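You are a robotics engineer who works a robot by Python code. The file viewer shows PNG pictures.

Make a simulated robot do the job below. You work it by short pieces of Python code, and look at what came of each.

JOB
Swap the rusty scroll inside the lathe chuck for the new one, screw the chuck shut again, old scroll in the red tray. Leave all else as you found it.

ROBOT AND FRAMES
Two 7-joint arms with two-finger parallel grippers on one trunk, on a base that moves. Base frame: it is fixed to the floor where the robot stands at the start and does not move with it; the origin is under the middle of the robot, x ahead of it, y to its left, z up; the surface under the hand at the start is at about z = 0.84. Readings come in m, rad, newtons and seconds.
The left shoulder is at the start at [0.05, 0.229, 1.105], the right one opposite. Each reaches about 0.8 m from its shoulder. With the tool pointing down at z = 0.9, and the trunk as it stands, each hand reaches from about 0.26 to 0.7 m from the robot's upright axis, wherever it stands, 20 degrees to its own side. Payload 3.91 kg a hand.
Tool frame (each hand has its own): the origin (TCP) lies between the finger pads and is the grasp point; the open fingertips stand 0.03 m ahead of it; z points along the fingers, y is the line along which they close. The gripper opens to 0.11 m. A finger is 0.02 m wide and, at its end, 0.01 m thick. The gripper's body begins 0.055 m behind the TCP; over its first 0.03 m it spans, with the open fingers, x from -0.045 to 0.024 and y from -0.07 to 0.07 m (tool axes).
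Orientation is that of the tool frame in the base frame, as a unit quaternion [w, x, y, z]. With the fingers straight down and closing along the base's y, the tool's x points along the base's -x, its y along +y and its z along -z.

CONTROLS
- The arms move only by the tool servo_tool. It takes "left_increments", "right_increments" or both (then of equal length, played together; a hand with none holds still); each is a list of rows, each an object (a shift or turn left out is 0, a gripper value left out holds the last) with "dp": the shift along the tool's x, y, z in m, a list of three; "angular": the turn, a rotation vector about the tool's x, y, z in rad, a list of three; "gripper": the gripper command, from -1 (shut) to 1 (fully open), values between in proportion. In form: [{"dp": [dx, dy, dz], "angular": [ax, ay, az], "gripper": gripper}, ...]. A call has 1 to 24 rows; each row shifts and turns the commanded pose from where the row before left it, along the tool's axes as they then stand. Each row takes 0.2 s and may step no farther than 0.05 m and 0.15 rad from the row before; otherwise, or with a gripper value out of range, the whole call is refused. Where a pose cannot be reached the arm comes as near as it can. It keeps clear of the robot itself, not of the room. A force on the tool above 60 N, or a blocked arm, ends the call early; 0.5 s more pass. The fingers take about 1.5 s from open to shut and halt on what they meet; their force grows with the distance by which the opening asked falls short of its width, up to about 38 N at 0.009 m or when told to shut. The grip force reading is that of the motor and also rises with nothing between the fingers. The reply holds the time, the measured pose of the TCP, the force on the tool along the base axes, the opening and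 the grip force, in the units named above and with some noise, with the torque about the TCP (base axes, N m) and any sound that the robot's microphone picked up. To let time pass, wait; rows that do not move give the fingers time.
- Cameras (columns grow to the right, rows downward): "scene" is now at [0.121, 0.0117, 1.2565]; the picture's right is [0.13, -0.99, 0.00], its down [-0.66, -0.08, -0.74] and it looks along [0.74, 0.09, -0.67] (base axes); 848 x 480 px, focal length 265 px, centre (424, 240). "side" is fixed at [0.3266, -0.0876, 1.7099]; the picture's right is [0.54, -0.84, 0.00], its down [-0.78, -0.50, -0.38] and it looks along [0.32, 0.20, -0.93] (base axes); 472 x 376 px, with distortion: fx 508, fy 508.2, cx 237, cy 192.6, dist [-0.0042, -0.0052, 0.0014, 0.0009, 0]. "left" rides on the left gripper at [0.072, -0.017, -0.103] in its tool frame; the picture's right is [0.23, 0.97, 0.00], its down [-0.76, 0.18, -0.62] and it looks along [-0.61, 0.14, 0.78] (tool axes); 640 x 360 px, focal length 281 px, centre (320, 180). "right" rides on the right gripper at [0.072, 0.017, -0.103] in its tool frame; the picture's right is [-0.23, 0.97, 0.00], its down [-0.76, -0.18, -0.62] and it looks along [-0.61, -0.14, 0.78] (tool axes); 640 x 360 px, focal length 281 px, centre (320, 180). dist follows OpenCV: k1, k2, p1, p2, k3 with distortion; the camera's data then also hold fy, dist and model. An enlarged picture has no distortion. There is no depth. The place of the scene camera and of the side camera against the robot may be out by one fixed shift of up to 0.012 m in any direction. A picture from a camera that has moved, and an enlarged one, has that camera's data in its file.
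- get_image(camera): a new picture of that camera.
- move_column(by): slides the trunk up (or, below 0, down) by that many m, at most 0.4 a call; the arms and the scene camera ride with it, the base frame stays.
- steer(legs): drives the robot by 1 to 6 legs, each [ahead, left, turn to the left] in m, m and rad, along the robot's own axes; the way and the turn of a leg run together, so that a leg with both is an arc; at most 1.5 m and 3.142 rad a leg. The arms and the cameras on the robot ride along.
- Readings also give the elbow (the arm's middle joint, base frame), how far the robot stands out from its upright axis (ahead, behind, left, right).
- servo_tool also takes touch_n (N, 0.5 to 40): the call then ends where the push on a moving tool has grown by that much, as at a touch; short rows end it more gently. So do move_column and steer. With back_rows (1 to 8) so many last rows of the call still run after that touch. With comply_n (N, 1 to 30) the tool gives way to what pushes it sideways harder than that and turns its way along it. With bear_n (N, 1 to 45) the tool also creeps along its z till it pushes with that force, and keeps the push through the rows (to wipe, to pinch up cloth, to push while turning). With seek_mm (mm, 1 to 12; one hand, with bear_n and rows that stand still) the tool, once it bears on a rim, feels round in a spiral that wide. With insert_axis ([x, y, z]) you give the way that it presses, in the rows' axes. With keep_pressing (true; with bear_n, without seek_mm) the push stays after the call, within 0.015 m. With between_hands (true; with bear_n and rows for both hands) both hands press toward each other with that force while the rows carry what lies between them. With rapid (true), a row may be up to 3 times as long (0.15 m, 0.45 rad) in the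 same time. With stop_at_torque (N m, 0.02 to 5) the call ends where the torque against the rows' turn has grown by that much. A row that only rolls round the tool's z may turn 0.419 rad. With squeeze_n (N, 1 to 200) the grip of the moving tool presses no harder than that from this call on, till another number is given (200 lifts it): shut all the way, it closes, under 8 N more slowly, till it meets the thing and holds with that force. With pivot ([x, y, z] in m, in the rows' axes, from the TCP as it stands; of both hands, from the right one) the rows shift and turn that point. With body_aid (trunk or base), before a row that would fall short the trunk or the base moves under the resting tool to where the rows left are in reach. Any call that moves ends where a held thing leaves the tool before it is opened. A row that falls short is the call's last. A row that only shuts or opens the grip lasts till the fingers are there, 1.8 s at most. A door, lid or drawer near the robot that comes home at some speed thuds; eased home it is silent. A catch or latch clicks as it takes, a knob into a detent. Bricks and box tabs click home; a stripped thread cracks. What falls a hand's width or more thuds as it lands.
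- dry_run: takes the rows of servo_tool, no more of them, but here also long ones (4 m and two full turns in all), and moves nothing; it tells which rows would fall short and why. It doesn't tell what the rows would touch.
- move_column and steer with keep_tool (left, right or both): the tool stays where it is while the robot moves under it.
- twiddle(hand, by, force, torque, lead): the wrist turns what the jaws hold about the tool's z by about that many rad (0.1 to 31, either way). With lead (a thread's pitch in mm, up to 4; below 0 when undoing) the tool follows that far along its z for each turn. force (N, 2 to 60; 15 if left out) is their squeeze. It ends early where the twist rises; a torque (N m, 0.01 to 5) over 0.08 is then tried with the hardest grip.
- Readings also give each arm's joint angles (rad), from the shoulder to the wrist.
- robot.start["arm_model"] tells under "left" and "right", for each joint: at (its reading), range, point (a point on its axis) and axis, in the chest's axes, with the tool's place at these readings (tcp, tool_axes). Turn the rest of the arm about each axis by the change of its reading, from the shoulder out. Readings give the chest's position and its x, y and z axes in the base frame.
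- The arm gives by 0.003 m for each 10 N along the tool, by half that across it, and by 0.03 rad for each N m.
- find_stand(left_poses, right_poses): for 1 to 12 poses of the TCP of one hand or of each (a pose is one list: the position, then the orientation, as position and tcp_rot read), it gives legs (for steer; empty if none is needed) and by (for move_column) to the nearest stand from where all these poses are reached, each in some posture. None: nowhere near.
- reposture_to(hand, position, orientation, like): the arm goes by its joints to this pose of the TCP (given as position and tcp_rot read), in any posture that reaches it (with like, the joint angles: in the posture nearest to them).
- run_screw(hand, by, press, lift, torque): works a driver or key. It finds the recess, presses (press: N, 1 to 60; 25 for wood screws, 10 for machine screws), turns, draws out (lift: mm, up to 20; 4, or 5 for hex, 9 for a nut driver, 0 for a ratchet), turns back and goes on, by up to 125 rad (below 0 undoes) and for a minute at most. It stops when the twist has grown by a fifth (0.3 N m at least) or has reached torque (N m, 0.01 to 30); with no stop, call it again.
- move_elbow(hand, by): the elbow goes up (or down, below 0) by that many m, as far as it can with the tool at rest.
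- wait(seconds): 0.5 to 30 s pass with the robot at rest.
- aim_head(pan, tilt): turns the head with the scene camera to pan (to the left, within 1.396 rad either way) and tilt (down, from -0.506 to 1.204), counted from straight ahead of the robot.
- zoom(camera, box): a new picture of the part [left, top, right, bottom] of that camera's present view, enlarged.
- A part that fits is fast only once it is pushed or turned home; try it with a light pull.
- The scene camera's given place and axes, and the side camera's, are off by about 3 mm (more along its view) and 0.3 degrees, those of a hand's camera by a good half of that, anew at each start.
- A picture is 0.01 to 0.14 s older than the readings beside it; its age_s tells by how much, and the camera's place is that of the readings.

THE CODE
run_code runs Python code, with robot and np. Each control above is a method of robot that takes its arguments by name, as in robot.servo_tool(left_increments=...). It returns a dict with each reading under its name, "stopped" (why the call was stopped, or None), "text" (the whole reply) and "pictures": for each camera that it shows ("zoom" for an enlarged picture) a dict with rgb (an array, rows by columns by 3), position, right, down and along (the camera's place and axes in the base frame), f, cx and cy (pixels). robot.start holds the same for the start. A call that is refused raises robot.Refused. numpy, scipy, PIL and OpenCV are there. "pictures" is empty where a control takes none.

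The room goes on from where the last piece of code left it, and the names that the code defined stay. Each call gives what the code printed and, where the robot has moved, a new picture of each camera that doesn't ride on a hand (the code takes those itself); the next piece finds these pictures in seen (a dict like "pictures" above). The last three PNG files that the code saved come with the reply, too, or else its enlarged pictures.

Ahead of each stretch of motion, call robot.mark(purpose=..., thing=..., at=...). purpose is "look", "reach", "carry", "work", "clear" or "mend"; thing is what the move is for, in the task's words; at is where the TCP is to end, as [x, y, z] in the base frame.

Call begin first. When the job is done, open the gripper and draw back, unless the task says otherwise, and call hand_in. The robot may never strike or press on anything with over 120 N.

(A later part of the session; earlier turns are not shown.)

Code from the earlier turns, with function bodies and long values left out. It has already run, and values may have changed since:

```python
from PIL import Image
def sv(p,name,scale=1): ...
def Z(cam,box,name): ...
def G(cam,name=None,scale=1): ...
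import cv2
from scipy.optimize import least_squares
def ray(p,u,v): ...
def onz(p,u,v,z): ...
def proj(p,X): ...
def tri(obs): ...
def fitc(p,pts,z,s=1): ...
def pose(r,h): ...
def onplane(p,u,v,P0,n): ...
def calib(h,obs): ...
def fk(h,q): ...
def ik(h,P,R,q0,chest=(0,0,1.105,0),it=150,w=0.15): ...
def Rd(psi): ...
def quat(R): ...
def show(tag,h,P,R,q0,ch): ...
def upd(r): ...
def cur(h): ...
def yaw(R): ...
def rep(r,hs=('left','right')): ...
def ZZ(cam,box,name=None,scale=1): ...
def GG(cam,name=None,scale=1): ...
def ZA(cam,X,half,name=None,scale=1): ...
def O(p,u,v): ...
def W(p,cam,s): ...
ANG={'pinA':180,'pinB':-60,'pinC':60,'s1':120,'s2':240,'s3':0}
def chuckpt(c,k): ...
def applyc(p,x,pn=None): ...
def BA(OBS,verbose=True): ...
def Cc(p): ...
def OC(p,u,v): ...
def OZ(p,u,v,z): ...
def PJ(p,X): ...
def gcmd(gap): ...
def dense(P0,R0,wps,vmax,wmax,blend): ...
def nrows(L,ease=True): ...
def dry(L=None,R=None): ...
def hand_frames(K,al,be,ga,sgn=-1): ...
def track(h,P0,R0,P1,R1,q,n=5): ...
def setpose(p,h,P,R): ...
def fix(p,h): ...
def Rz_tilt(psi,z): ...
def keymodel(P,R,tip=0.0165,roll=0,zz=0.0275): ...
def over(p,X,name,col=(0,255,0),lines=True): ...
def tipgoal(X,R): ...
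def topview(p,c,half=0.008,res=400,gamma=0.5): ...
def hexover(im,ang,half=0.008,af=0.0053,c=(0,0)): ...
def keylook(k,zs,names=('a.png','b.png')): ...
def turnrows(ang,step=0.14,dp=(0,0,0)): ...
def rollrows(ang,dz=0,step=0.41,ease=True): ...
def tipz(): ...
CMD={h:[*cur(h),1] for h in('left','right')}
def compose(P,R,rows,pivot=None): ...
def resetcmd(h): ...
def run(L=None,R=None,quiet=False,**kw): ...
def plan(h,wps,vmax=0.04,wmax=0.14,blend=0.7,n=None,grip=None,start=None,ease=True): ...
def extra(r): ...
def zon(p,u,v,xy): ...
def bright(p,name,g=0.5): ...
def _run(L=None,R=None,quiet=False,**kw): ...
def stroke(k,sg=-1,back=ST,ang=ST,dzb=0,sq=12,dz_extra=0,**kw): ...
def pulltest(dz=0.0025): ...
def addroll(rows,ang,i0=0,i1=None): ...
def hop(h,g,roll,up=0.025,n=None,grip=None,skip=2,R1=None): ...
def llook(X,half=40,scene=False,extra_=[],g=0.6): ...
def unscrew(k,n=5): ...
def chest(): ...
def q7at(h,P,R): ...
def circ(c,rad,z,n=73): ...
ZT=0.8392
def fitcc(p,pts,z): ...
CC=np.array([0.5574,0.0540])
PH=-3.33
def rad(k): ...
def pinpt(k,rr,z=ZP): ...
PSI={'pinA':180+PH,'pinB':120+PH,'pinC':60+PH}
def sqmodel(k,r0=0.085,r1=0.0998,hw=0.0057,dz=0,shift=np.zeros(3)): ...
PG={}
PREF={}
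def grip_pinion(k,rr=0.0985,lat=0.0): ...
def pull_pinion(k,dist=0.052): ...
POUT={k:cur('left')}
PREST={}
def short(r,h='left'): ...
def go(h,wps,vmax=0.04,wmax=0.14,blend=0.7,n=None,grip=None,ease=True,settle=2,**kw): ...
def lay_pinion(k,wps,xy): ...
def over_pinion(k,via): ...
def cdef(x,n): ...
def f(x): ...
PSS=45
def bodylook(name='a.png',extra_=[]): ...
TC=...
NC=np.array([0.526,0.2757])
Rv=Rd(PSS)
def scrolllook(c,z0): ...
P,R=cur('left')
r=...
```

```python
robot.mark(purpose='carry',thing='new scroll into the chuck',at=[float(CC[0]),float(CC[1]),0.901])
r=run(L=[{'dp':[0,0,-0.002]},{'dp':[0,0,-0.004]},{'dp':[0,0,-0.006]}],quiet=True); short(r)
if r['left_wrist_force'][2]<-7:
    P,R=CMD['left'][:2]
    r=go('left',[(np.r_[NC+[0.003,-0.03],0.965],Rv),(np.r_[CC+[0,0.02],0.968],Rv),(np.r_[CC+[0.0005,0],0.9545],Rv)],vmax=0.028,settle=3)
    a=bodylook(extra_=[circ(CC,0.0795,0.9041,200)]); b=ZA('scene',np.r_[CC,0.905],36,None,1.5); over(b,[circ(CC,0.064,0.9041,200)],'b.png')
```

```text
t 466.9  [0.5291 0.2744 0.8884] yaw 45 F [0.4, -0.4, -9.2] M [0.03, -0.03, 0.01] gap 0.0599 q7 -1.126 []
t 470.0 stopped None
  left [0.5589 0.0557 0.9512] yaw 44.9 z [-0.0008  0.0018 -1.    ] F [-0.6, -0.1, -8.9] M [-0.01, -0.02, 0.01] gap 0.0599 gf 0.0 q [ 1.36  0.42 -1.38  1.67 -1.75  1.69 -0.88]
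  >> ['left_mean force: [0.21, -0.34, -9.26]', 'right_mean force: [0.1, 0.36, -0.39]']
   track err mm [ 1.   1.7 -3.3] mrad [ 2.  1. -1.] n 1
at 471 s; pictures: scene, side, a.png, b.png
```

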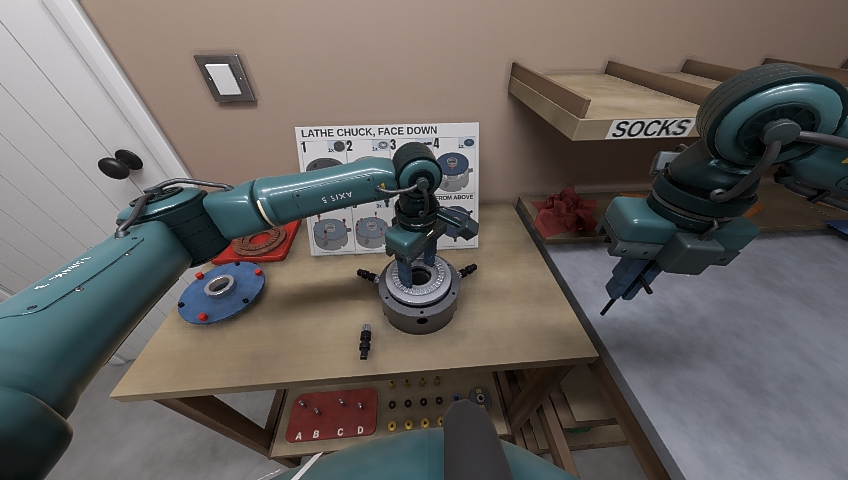

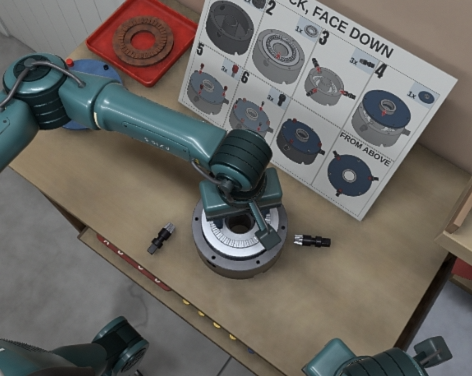

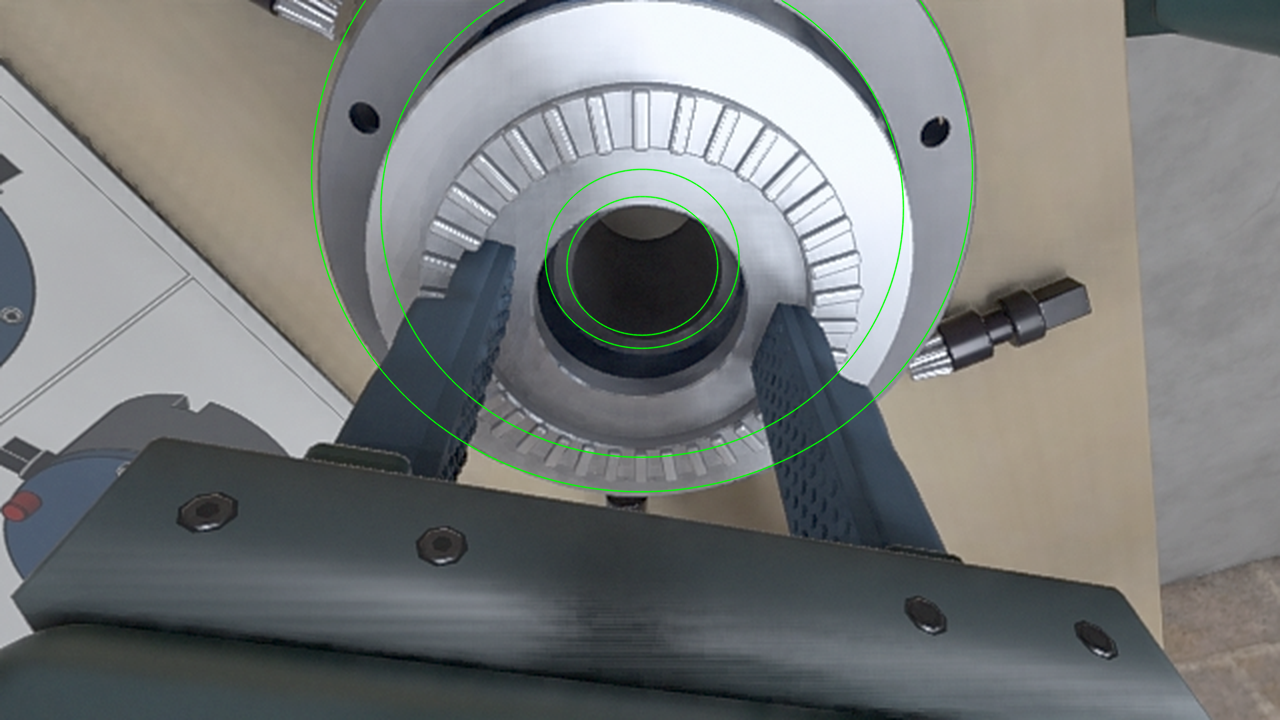

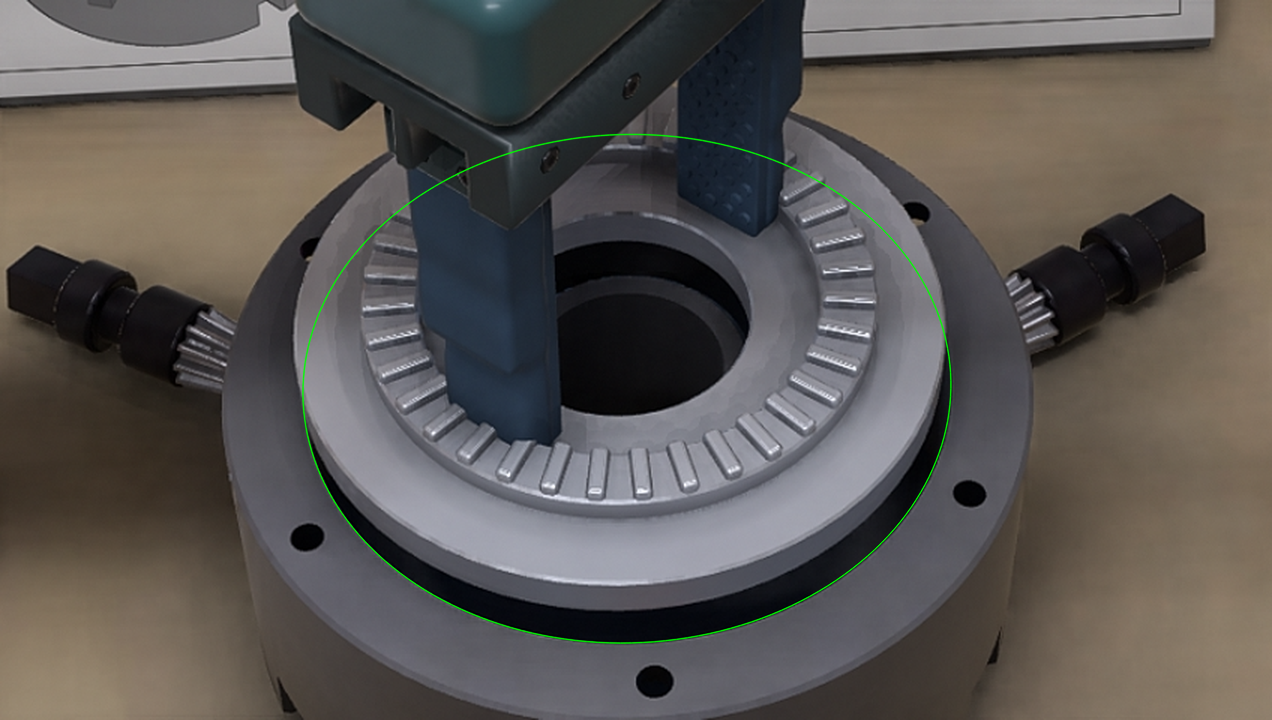

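```python
P,R=cur('left'); zt=P[2]-0.0302
c1=fitcc(a,[(366,245),(913,255),(640,0.5),(440,75),(850,85),(640,495)],zt); c2=fitcc(a,[(536,300),(750,300),(643,204),(643,396)],zt)
hA=OZ(a,935,132,0.9041)-chuckpt([*CC,np.radians(PH),0.072,0.9041,0.9041],'pinA'); hB=OZ(a,364,117,0.9041)-chuckpt([*CC,np.radians(PH),0.072,0.9041,0.9041],'pinB')
print('hand: scroll',c1,c2,'holes off',hA,hB,'rel',CC+(hA+hB)[:2]/2-c1[0])
c3=fitcc(b,[(293,345),(945,330),(620,583),(390,500),(850,492)],zt); c4=fitcc(b,[(302,385),(951,380),(622,643),(400,568),(850,556)],0.9041); print('scene',c3,c4,'rel',c4[0]-c3[0])
```

```text
hand: scroll (array([0.5589, 0.0551]), np.float64(0.0618), array([ 0. ,  0. , -0.4,  0.2,  0.2, -0.1])) (array([0.5582, 0.0554]), np.float64(0.0251), array([-0.2, -0.2,  0.2,  0.2])) holes off [-0.0005  0.0015  0.    ] [-0.0002  0.0014  0.    ] rel [-0.0018  0.0004]
scene (array([0.5588, 0.0551]), np.float64(0.0628), array([ 0.4,  0.3,  1.4, -1.1, -1.1])) (array([0.5584, 0.0543]), np.float64(0.064), array([-0.1,  0.5,  1. , -0.3, -1.2])) rel [-0.0004 -0.0009]
at 471 s; pictures: none, as the robot has not moved
```

```python
def body_in_tool(p,obs,Rtilt=None):
    "obs: {hole:(u,v)}; returns body centre (rim height) in the tool frame, and phase"
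    q=Cc(p); P,R=p['Pt'],p['Rt']
    def f(x):
        e=[]
        for k,uv in obs.items():
            X=chuckpt([x[0],x[1],x[3],0.072,x[2],x[2]],k); e+=list(proj(q,X)[0]*p['s']-np.array(uv))
        return e
    s=least_squares(f,[*CC,0.9041,np.radians(PH)],x_scale=0.001); X=s.x[:3]
    return R.T@(X-P),X,np.degrees(s.x[3])
old=setpose(dict(a),'left',[0.5554,0.0528,0.9016],Rz_tilt(45,[0.0023,-0.0055,-1]))
o=body_in_tool(old,{'pinB':(258,212),'pinA':(1026,232)}); n=body_in_tool(a,{'pinB':(364,117),'pinA':(935,132)})
print(o,n)
Ro=old['Rt']; cen_old=Ro.T@(o[1]-[0,0,0.9041-0.870]-old['Pt']); print('scroll centre in tool',cen_old)
d=n[1]-(P+R@(cen_old+[0.0002,0.0004,0])); print(d)
```

```text
(array([-0.0012, -0.0002, -0.0014]), array([0.5564, 0.0535, 0.903 ]), np.float64(-3.2425876003051686)) (array([0.0016, 0.001 , 0.0468]), array([0.557 , 0.0554, 0.9044]), np.float64(-3.3076431248449922))
scroll centre in tool [-0.0013 -0.      0.0327]
[-0.0024 -0.0014 -0.014 ]
at 471 s; pictures: none, as the robot has not moved
```

```python
P,R=CMD['left'][:2]
dd=R.T@np.array([-0.0018,-0.0008,0])
r=run(L=[{'dp':[float(dd[0]),float(dd[1]),0.001]},{'dp':[0,0,0.001]},{},{}],quiet=True); short(r)
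a=bodylook(); n=body_in_tool(a,{'pinB':(364,117),'pinA':(935,132)})
def findhole(p,X,rad_px=26):
    u=PJ(p,X)[0]/p['s']; im=np.asarray(p['rgb']).astype(float).mean(2); r_=rad_px/p['s']
    yy,xx=np.mgrid[:im.shape[0],:im.shape[1]]; m=((xx+.5-u[0])**2+(yy+.5-u[1])**2)<r_**2
    th=0.5*(np.percentile(im[m],8)+np.percentile(im[m],75)); b=((im<th)&m).astype(np.uint8)
    cs,_=cv2.findContours(b,cv2.RETR_EXTERNAL,cv2.CHAIN_APPROX_NONE); c=cv2.convexHull(max(cs,key=cv2.contourArea)); M=cv2.moments(c)
    return ((M['m10']/M['m00']+.5)*p['s'],(M['m01']/M['m00']+.5)*p['s'])
HB={k:chuckpt([*CC,np.radians(PH),0.072,0.9041,0.9041],k) for k in ANG}
ob={k:findhole(a,HB[k],30) for k in('pinA','pinB')}; print(ob); n=body_in_tool(a,ob); P,R=cur('left'); print(n,n[1]-(P+R@np.array([-0.0009,0.0003,0.0327])))
```

```text
t 473.6  [0.5566 0.053  0.9491] yaw 45 F [-0.6, 0.2, -9.2] M [-0.01, 0.01, 0.0] gap 0.0599 q7 -0.869 ['left_mean force: [0.37, -0.17, -8.98]']
{'pinA': (928.9242424242423, 143.57359307359306), 'pinB': (359.65895953757223, 129.95375722543352)}
(array([-0.0008,  0.0005,  0.0456]), array([0.5568, 0.054 , 0.9035]), np.float64(-3.2005778271041425)) [-0.0002  0.0001 -0.0129]
at 474 s; pictures: scene, side, a.png
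```

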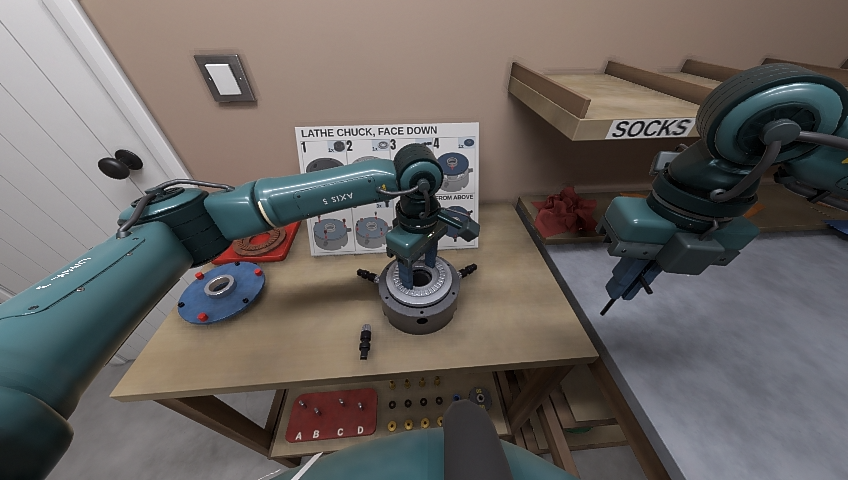

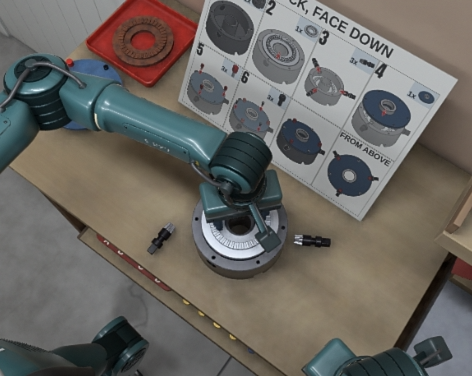

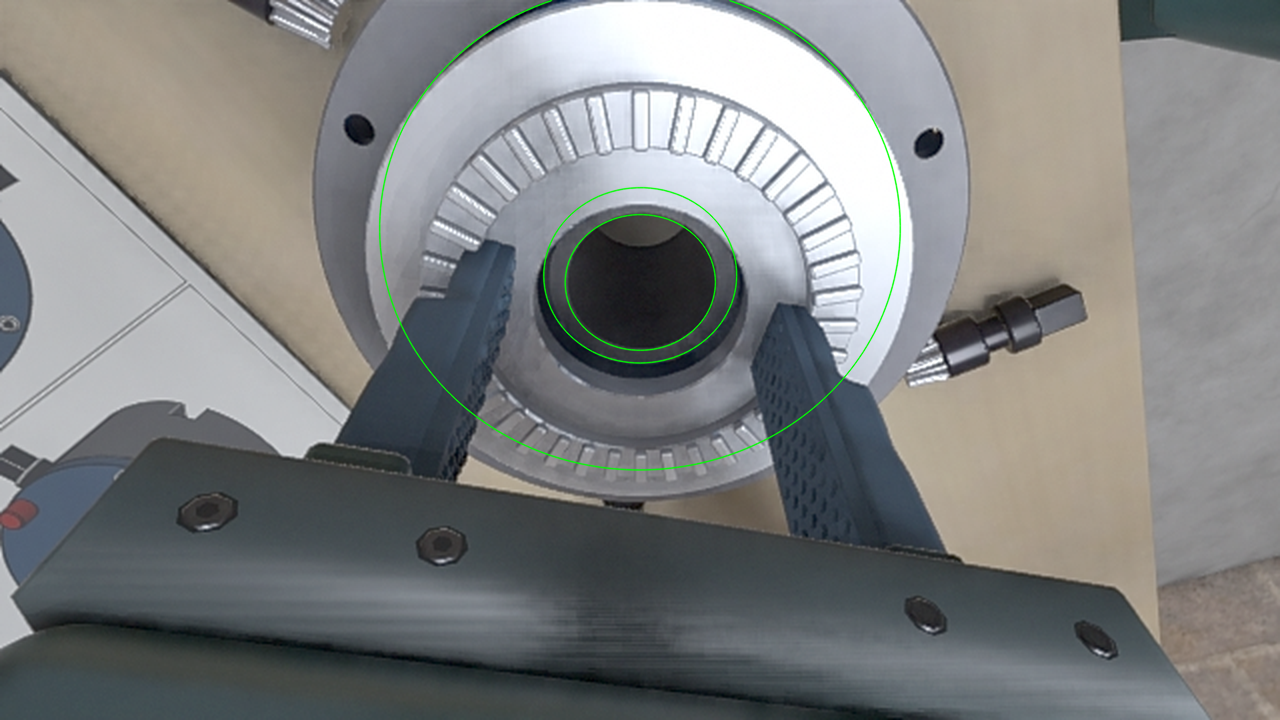

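```python
r=run(L=[{'dp':[0,0,0.0015]}]*5+[{}]*2,quiet=True); short(r)
if r['left_wrist_force'][2]<-7:
    r=run(L=[{'dp':[0,0,0.004]}]*8+[{'dp':[0,0,0.0012]}]*14,touch_n=7,quiet=True); short(r)
a=bodylook()
```

```text
t 477.1  [0.5566 0.0534 0.943 ] yaw 45 F [-1.7, -1.1, -8.0] M [-0.01, 0.07, 0.01] gap 0.0599 q7 -0.874 ['left_mean force: [-1.16, -0.86, -8.59]']
  t 482.1 stopped in row 22 (left hand): the force [0.5578 0.0552 0.9023] yaw 45 F [-0.7, 0.9, 0.8] M [0.01, 0.02, -0.01] gap 0.0599 q7 -0.888 []
at 482 s; pictures: scene, side, a.png
```

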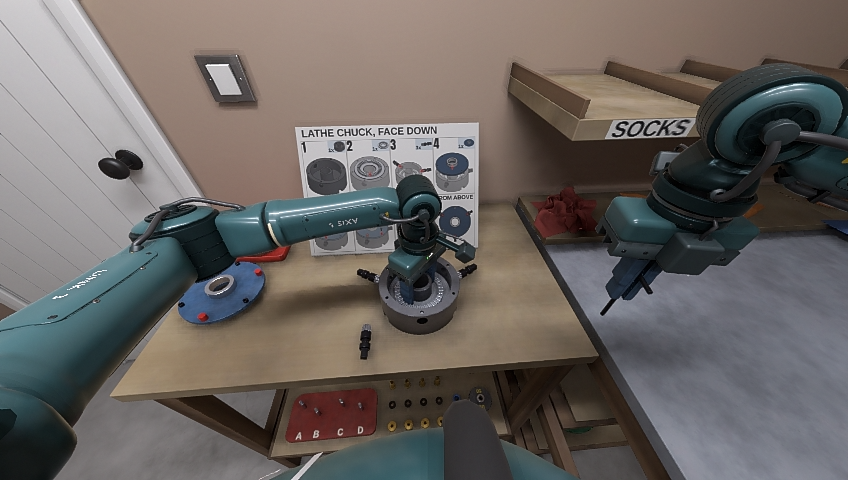

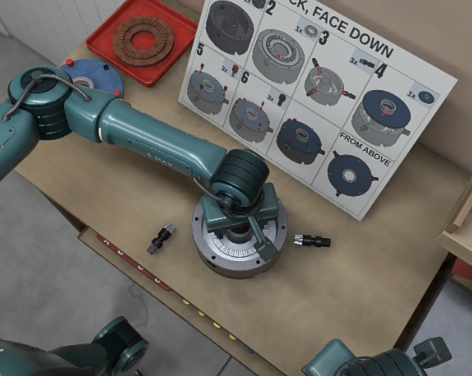

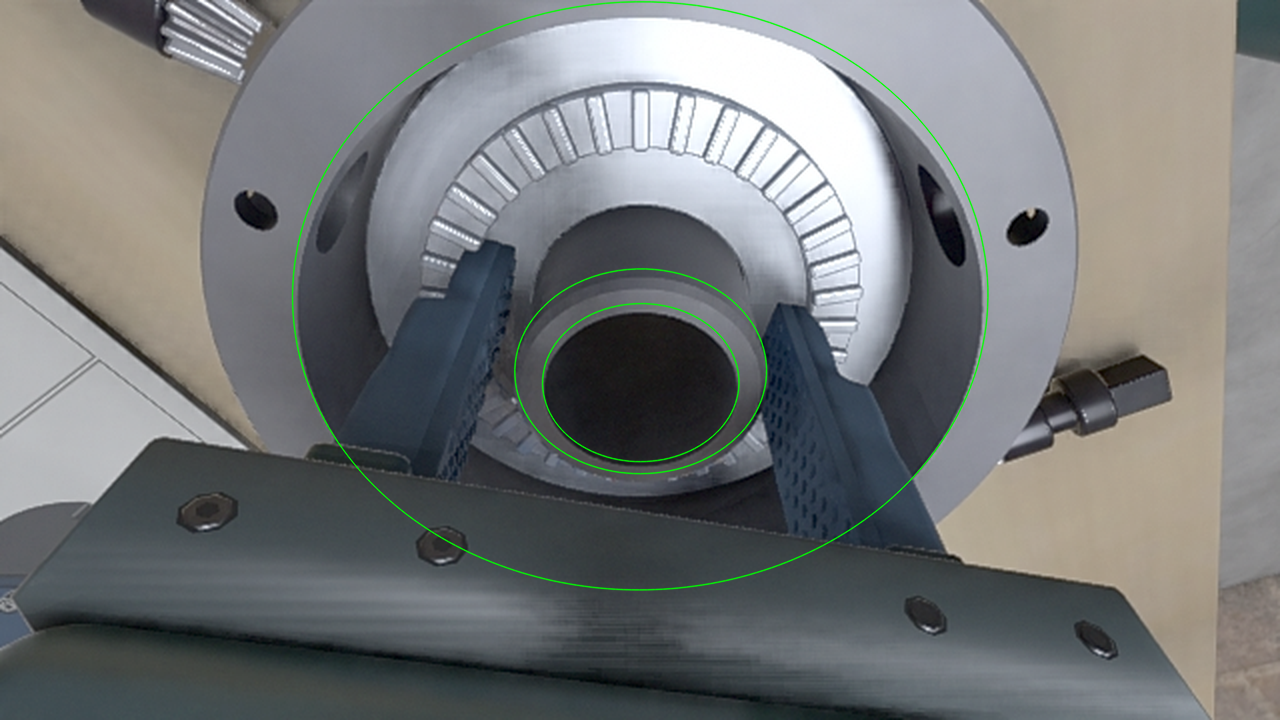

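```python
robot.mark(purpose='clear',thing='new scroll',at=[float(CC[0]),float(CC[1]),0.95])
r=run(L=[{'gripper':gcmd(0.0545)}],quiet=True); short(r)
P,R=CMD['left'][:2]; k='pinC'; g=PREST[k][0]; Rk=Rd(PSI[k])
rows=plan('left',[(P+[0,0,0.045],R)],vmax=0.012,ease=False)
robot.mark(purpose='reach',thing='pinion (left rear)',at=[float(x) for x in g])
rows+=plan('left',[(P+[0,0,0.058],R),(np.r_[g[:2],0.955],Rk),(g+[0,0,0.028],Rk)],vmax=0.035,start=(P+[0,0,0.045],R),grip=(0.030,0.2))+[{}]*2
r=run(L=rows)
def pinmodel(P,u,dz=0):
    "outline of a pinion whose square's outer end centre is at P, pointing inward along -u"
    v=np.array([-u[1],u[0],0]); z=np.array([0,0,1.])
    return [np.array([P+z*0.006-u*a+v*s*0.006 for a,s in((0.0155,1),(0,1),(0,-1),(0.0155,-1))]),np.array([P-u*a+v*s*w for a,s,w in((0.0155,1,.009),(0.047,1,.009),(0.062,1,.0075),(0.062,-1,.0075),(0.047,-1,.009),(0.0155,-1,.009))])]
def restmodel(k):
    Pg=PG[k][0]; e=pinpt(k,0.101)-Pg; X=PREST[k][0]+e; X[2]=ZT+0.009; return X
def restlook(k):
    X=restmodel(k); return llook(X-rad(k)*0.02,half=75,extra_=pinmodel(X,rad(k)))[0]
A1=restlook(k); b=ZA('side',np.r_[CC,0.89],52,'b.png',1.4)
```

```text
t 482.7  [0.5579 0.0552 0.9022] yaw 45 F [-0.8, 0.5, 1.3] M [0.01, 0.02, -0.02] gap 0.0535 q7 -0.888 ['left_mean force: [-0.5, 0.34, -0.09]']
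t 485.6 stopped None
  left [0.6426 0.1853 0.8975] yaw 56.7 z [-0.0035 -0.0019 -1.    ] F [0.0, 0.4, -0.8] M [-0.02, 0.02, -0.04] gap 0.0296 gf 0.0 q [ 1.26  0.72 -1.38  1.56 -1.8   1.56 -1.07]
  >> ['left_mean force: [0.18, 0.04, -0.21]', 'right_mean force: [-0.32, -0.54, 0.07]']
   track err mm [-2.  -0.1 -0.9] mrad [-2.  4.  1.] n 1
pred [[396.0, 227.0]]  in tool [ 0.015  -0.0019  0.0493]
at 486 s; pictures: scene, side, a.png, b.png
```

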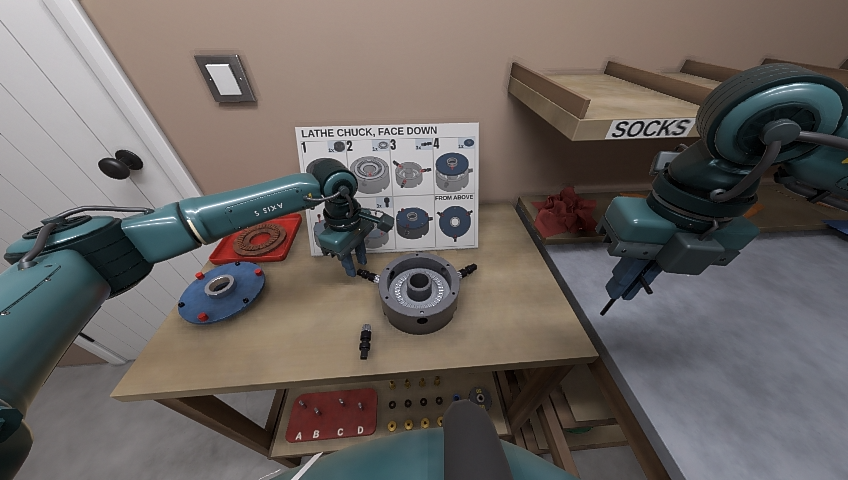

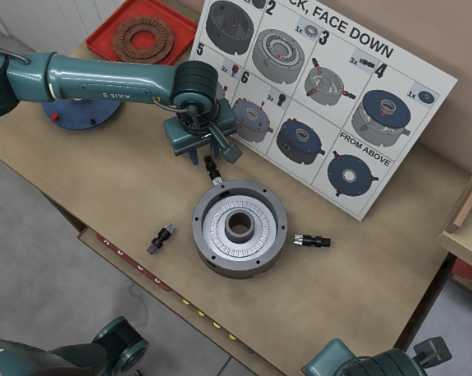

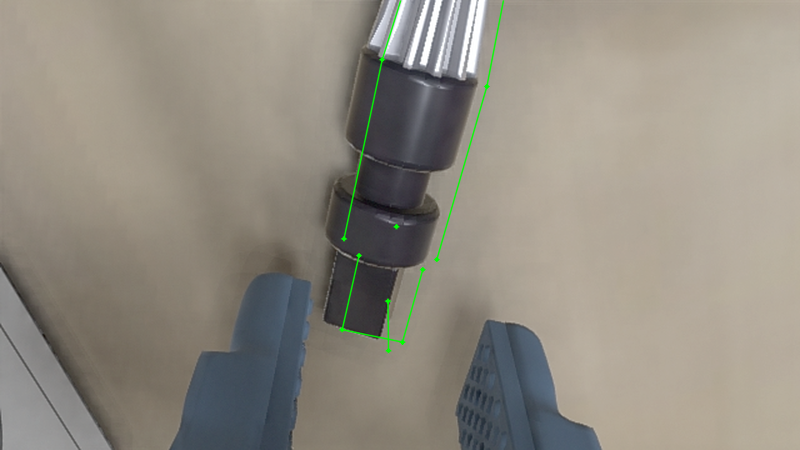

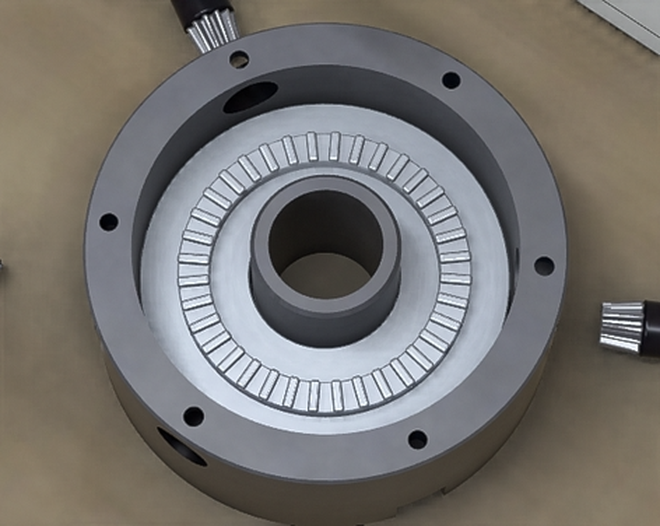

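```python
def regrip(k,dlat,dax=0):
    Rk=Rd(PSI[k]); g=PREST[k][0]+Rk[:,1]*dlat+Rk[:,0]*dax
    r=go('left',[(g+[0,0,0.012],Rk),(g+[0,0,0.0003],Rk)],vmax=0.008,grip=(0.026,0.3),quiet=True); short(r); print('   off',Rk.T@(cur('left')[0]-g))
    r=run(L=[{'gripper':-1}],squeeze_n=30,quiet=True); short(r)
    box=[150,0,490,191] if k!='pinB' else [150,60,490,251]
    a=ZZ('left',box,None,1.25); cmpimg(a,PREF[k+'out'],'a.png'); return a
def cmpimg(a,ref,name):
    g=lambda p:(255*(np.asarray(p['rgb'])/255.)**0.6).astype(np.uint8)
    A,B=g(a),g(ref); e=cv2.Canny(cv2.resize(cv2.cvtColor(B,cv2.COLOR_RGB2GRAY),None,fx=2,fy=2,interpolation=cv2.INTER_CUBIC),40,90)
    A=cv2.resize(A,None,fx=2,fy=2,interpolation=cv2.INTER_CUBIC); A[e>0]=(0,255,0); Image.fromarray(A[:,300:1000]).save(name)
a=regrip(k,-0.0023)
```

```text
t 487.4  [0.6456 0.1818 0.8712] yaw 57 F [0.5, 0.2, 0.3] M [-0.05, -0.06, -0.02] gap 0.0255 q7 -1.084 ['left_mean force: [0.14, 0.02, -0.43]']
   off [ 0.0025 -0.0005 -0.0008]
  t 488.3  [0.6452 0.1816 0.8711] yaw 57 F [-0.6, 0.4, -0.4] M [-0.03, -0.03, -0.02] gap 0.0113 q7 -1.079 ['left_mean force: [-0.09, -0.07, 0.19]']
at 488 s; pictures: scene, side, a.png
```

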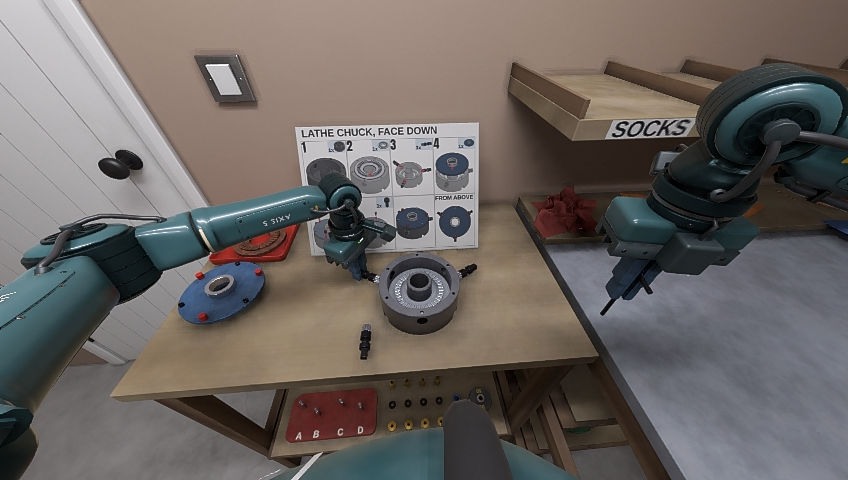

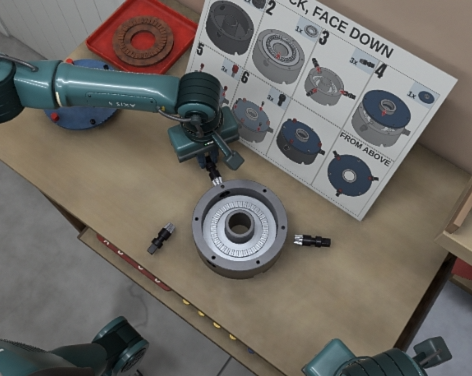

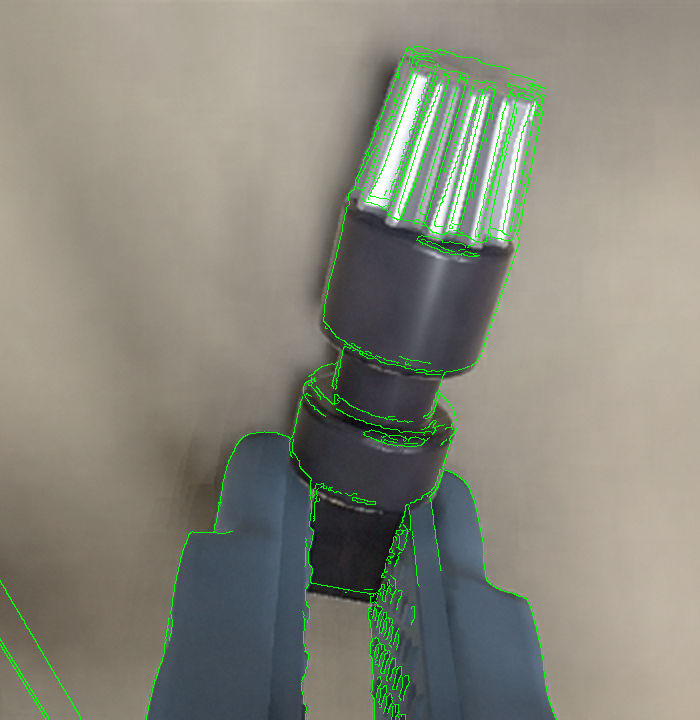

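```python
print(PG); print(POUT); print(PREST); print(PSI); print(list(PREF.keys()))
print(CMD['left'][0], yaw(CMD['left'][1]))
```

```text
{'pinA': (array([0.4598, 0.0607, 0.9118]), array([[ 0.9982, -0.0599, -0.004 ],
       [-0.0599, -0.9982,  0.0001],
       [-0.004 ,  0.0001, -1.    ]])), 'pinB': (array([ 0.6015, -0.0358,  0.9152]), array([[ 0.4502, -0.8929,  0.0017],
       [-0.8929, -0.4502, -0.001 ],
       [ 0.0017, -0.001 , -1.    ]])), 'pinC': (array([0.6107, 0.1355, 0.911 ]), array([[-0.551 , -0.8345, -0.0062],
       [-0.8345,  0.551 , -0.0011],
       [ 0.0043,  0.0046, -1.    ]]))}
{'pinA': (array([0.4075, 0.0638, 0.9118]), array([[ 0.9982, -0.0599, -0.0039],
       [-0.0599, -0.9982,  0.0021],
       [-0.0041, -0.0019, -1.    ]])), 'pinB': (array([ 0.6247, -0.0843,  0.9127]), array([[ 0.4502, -0.8929, -0.0004],
       [-0.8929, -0.4502, -0.0045],
       [ 0.0038,  0.0024, -1.    ]])), 'pinC': (array([0.6415, 0.1803, 0.9108]), array([[-0.551 , -0.8345, -0.0062],
       [-0.8345,  0.551 , -0.0011],
       [ 0.0043,  0.0046, -1.    ]]))}
{'pinA': (array([0.4485, 0.1688, 0.8715]), array([[ 0.9982, -0.0599, -0.0019],
       [-0.0599, -0.9982,  0.0021],
       [-0.0021, -0.0019, -1.    ]])), 'pinB': (array([ 0.625 , -0.088 ,  0.8741]), array([[ 0.4502, -0.8929,  0.0007],
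       [-0.8929, -0.4502, -0.0028],
       [ 0.0028,  0.0007, -1.    ]])), 'pinC': (array([0.6446, 0.1854, 0.8704]), array([[-0.551 , -0.8345, -0.0062],
       [-0.8345,  0.551 , -0.0011],
       [ 0.0043,  0.0046, -1.    ]]))}
{'pinA': 176.67, 'pinB': 116.67, 'pinC': 56.67}
['pinA', 'pinAout', 'pinB', 'pinBout', 'pinC', 'pinCout']
[0.6462 0.1834 0.8709] 56.7377543657828
at 488 s; pictures: none, as the robot has not moved
```

```python
p=ZA('side',np.r_[CC,0.9]+[0.02,0.04,0],70,'a.png',1.6)
q=GG('left','b.png',1.5)
sv(PREF['pinC'],'c.png',1.25)
print(cur('left')[0])
```

```text
[0.6452 0.1816 0.8711]
at 488 s; pictures: a.png, b.png, c.png
```

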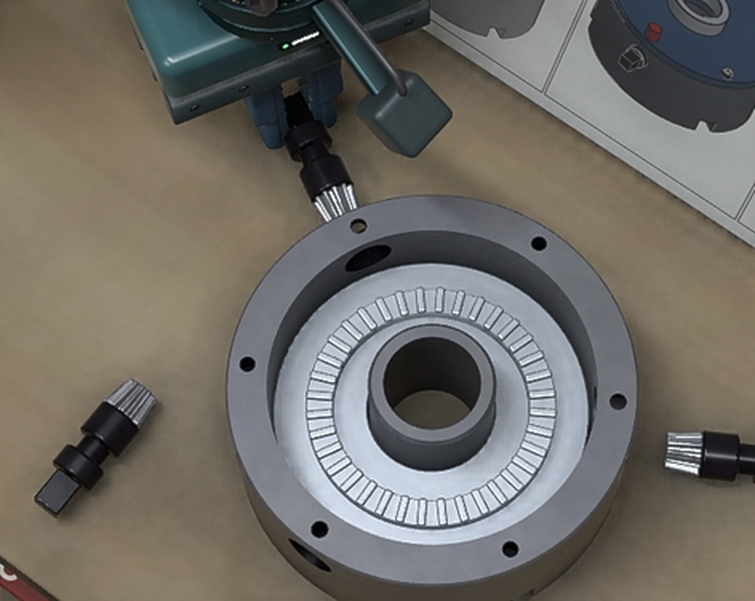

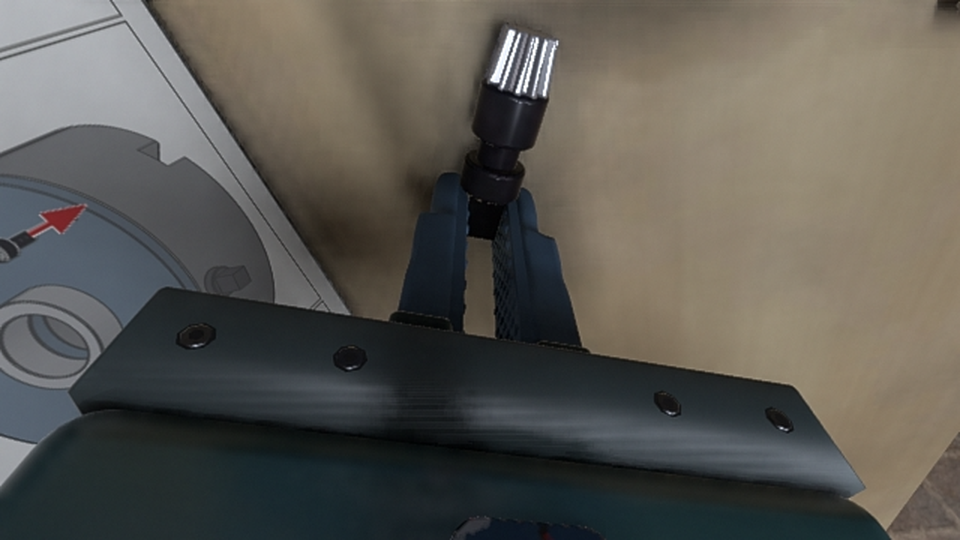

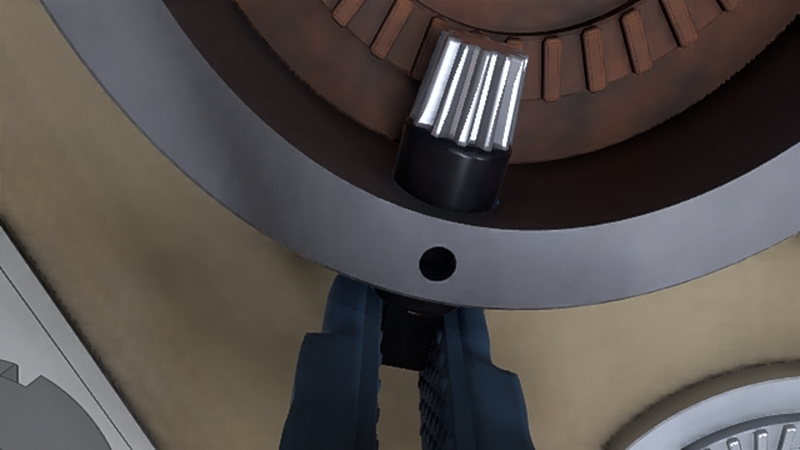

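```python
k='pinC'; Rk=Rd(PSI[k]); g=POUT[k][0].copy(); g[2]=0.9112
robot.mark(purpose='carry',thing='pinion',at=[float(x) for x in PG[k][0]])
P=CMD['left'][0]
r=go('left',[(P+[0,0,0.02],Rk),(g,Rk)],vmax=0.012)
a=ZZ('left',[150,0,490,191],None,1.25); cmpimg(a,PREF[k+'out'],'a.png')
sv(a,'b.png',1.25); sv(PREF[k+'out'],'c.png',1.25)
print(cur('left')[0]-POUT[k][0])
```

```text
t 489.8 stopped None
  left [0.6417 0.1804 0.9092] yaw 56.8 z [ 0.0046 -0.0043 -1.    ] F [0.1, -0.6, -1.5] M [0.03, -0.03, 0.0] gap 0.0113 gf 28.6 q [ 1.28  0.71 -1.37  1.58 -1.79  1.58 -1.05]
  >> ['left_mean force: [0.43, -0.08, -1.23]', 'right_mean force: [-0.37, 0.15, 0.02]']
   track err mm [ 0.2  0.1 -2. ] mrad [-4. -5.  3.] n 3
[ 0.0002  0.0001 -0.0016]
at 490 s; pictures: scene, side, a.png, b.png, c.png
```

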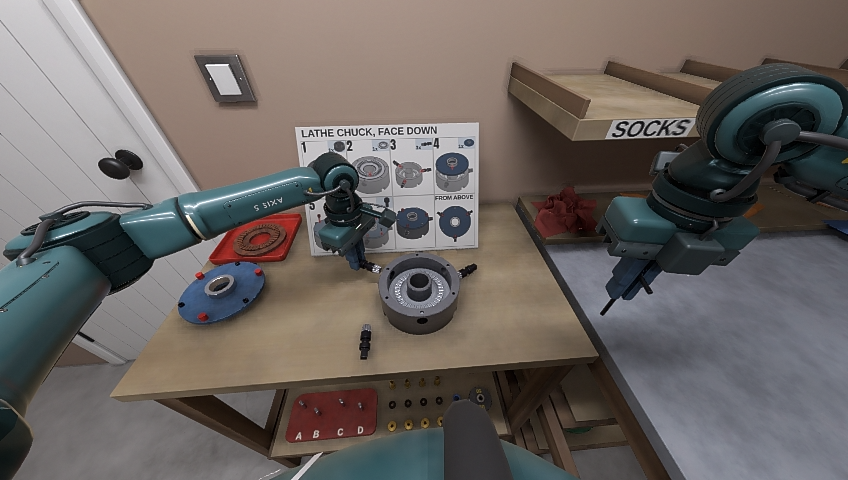

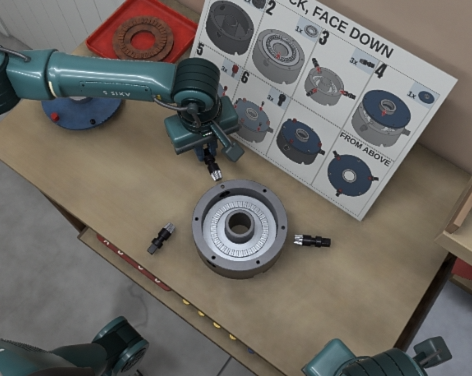

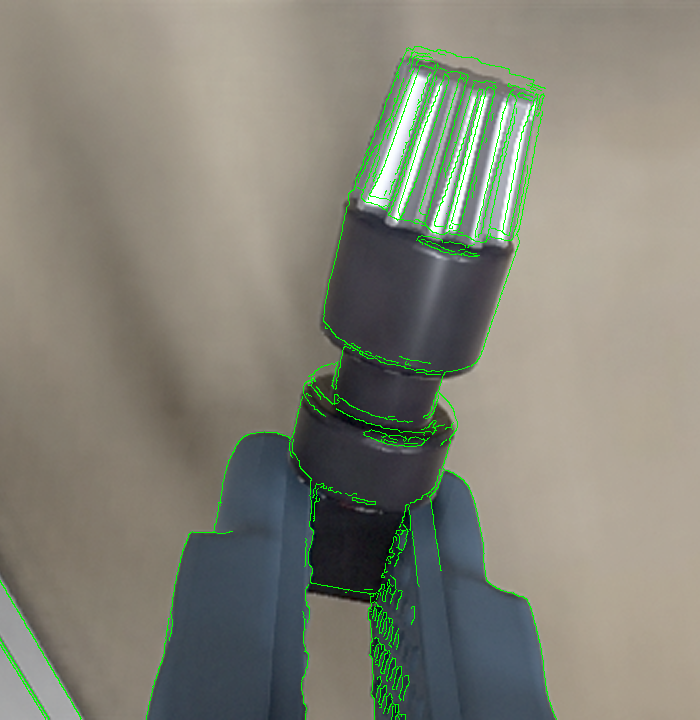

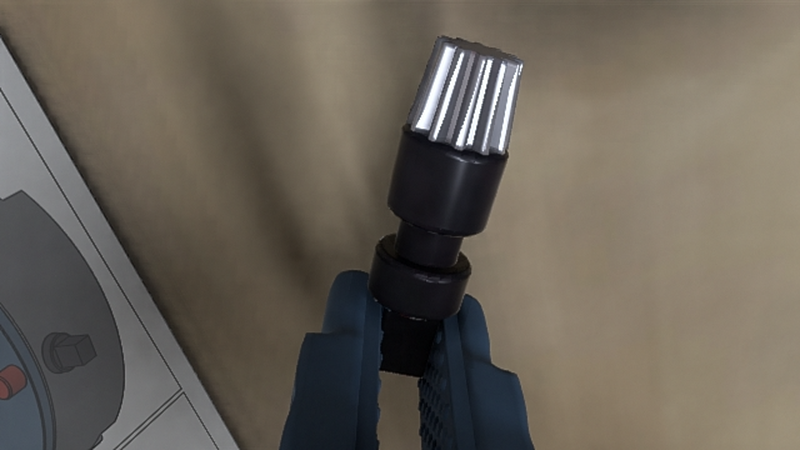

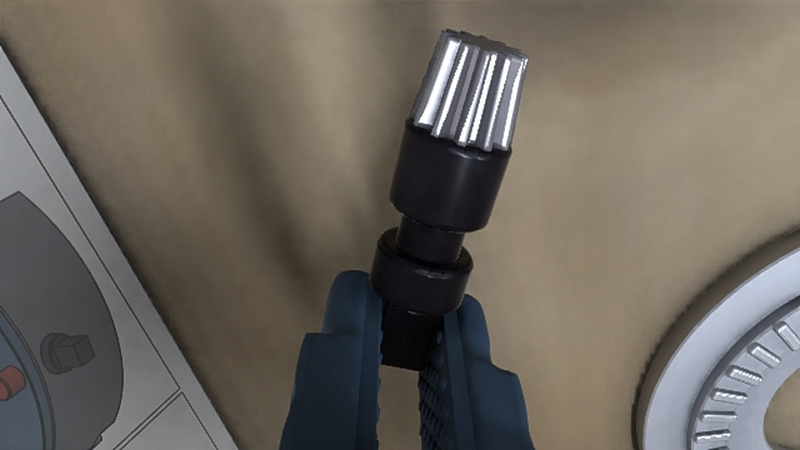

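```python
print(CMD['left'][0])
H=PG[k][0].copy(); H[2]=0.9112
g1=H+rad(k)*0.036
r=go('left',[(H+rad(k)*0.048,Rk),(g1,Rk)],vmax=0.005,touch_n=6)
print('off tool',Rk.T@(cur('left')[0]-g1))
a=ZZ('left',[150,0,490,191],'a.png',1.25)
ZA('side',pinpt(k,0.08),40,'b.png',1.3);
```

```text
[0.6416 0.1803 0.9107]
t 491.6 stopped None
  left [0.6299 0.1656 0.911 ] yaw 56.8 z [ 0.0046 -0.0043 -1.    ] F [0.0, -0.3, -1.9] M [0.03, -0.03, 0.01] gap 0.0113 gf 29.0 q [ 1.28  0.69 -1.37  1.61 -1.79  1.59 -1.  ]
  >> ['left_mean force: [-0.27, 0.3, -1.19]', 'right_mean force: [0.08, 0.2, 0.07]']
   track err mm [-0.6  0.  -0.2] mrad [-4. -5.  3.] n 4
off tool [0.0003 0.0005 0.0002]
at 492 s; pictures: scene, side, a.png, b.png
```

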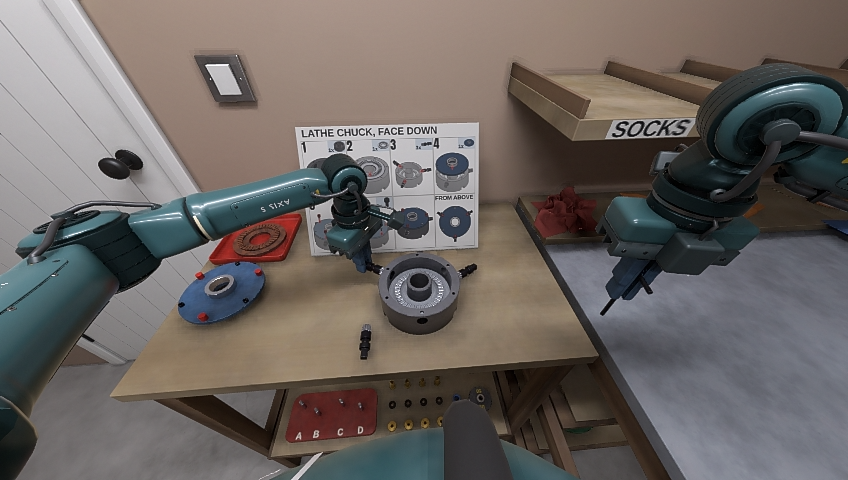

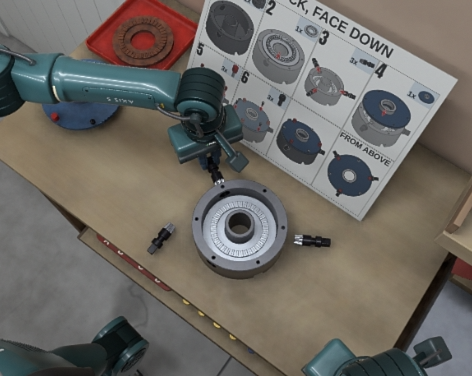

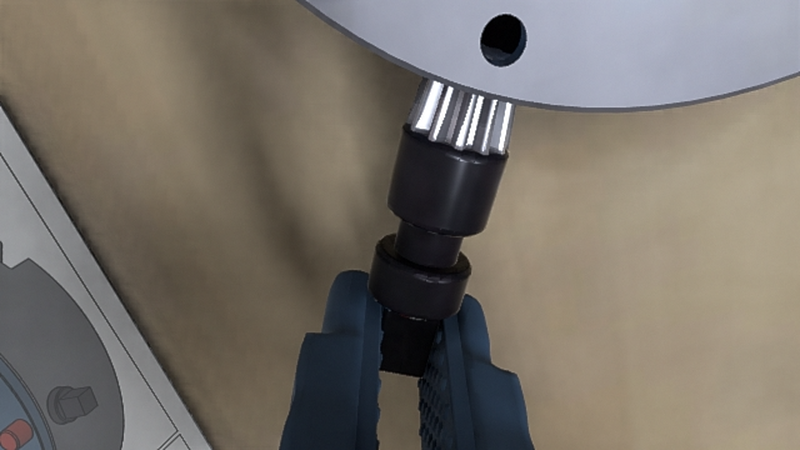

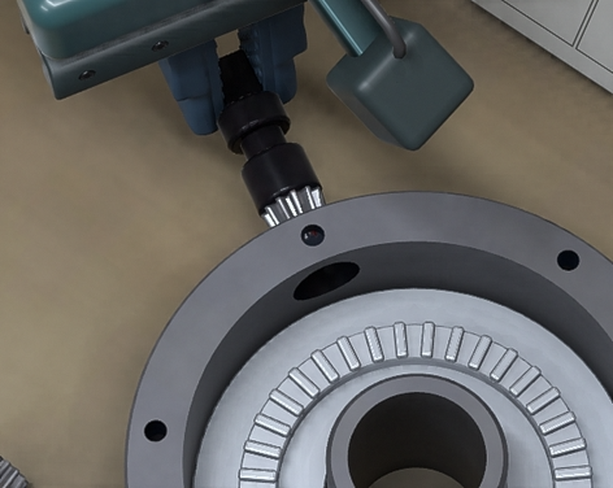

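```python
robot.mark(purpose='work',thing='pinion',at=[float(x) for x in H])
r=go('left',[(H,Rk)],vmax=0.005,touch_n=8)
print('off tool',Rk.T@(cur('left')[0]-H))
a=ZZ('left',[150,0,490,191],'b.png',1.25); cmpimg(a,PREF[k],'a.png')
```

```text
t 494.0 stopped None
  left [0.6084 0.1344 0.9116] yaw 56.6 z [-0.0026 -0.0037 -1.    ] F [3.3, 0.7, 2.6] M [-0.05, 0.01, 0.02] gap 0.0113 gf 28.6 q [ 1.28  0.62 -1.38  1.64 -1.8   1.61 -0.91]
  >> ['left_mean force: [2.26, 0.5, 2.08]', 'right_mean force: [-0.21, -0.33, -0.27]']
   track err mm [-2.3 -1.1  0.4] mrad [-4.  3. -2.] n 5
off tool [ 0.0022  0.0013 -0.0004]
at 494 s; pictures: scene, side, b.png, a.png
```

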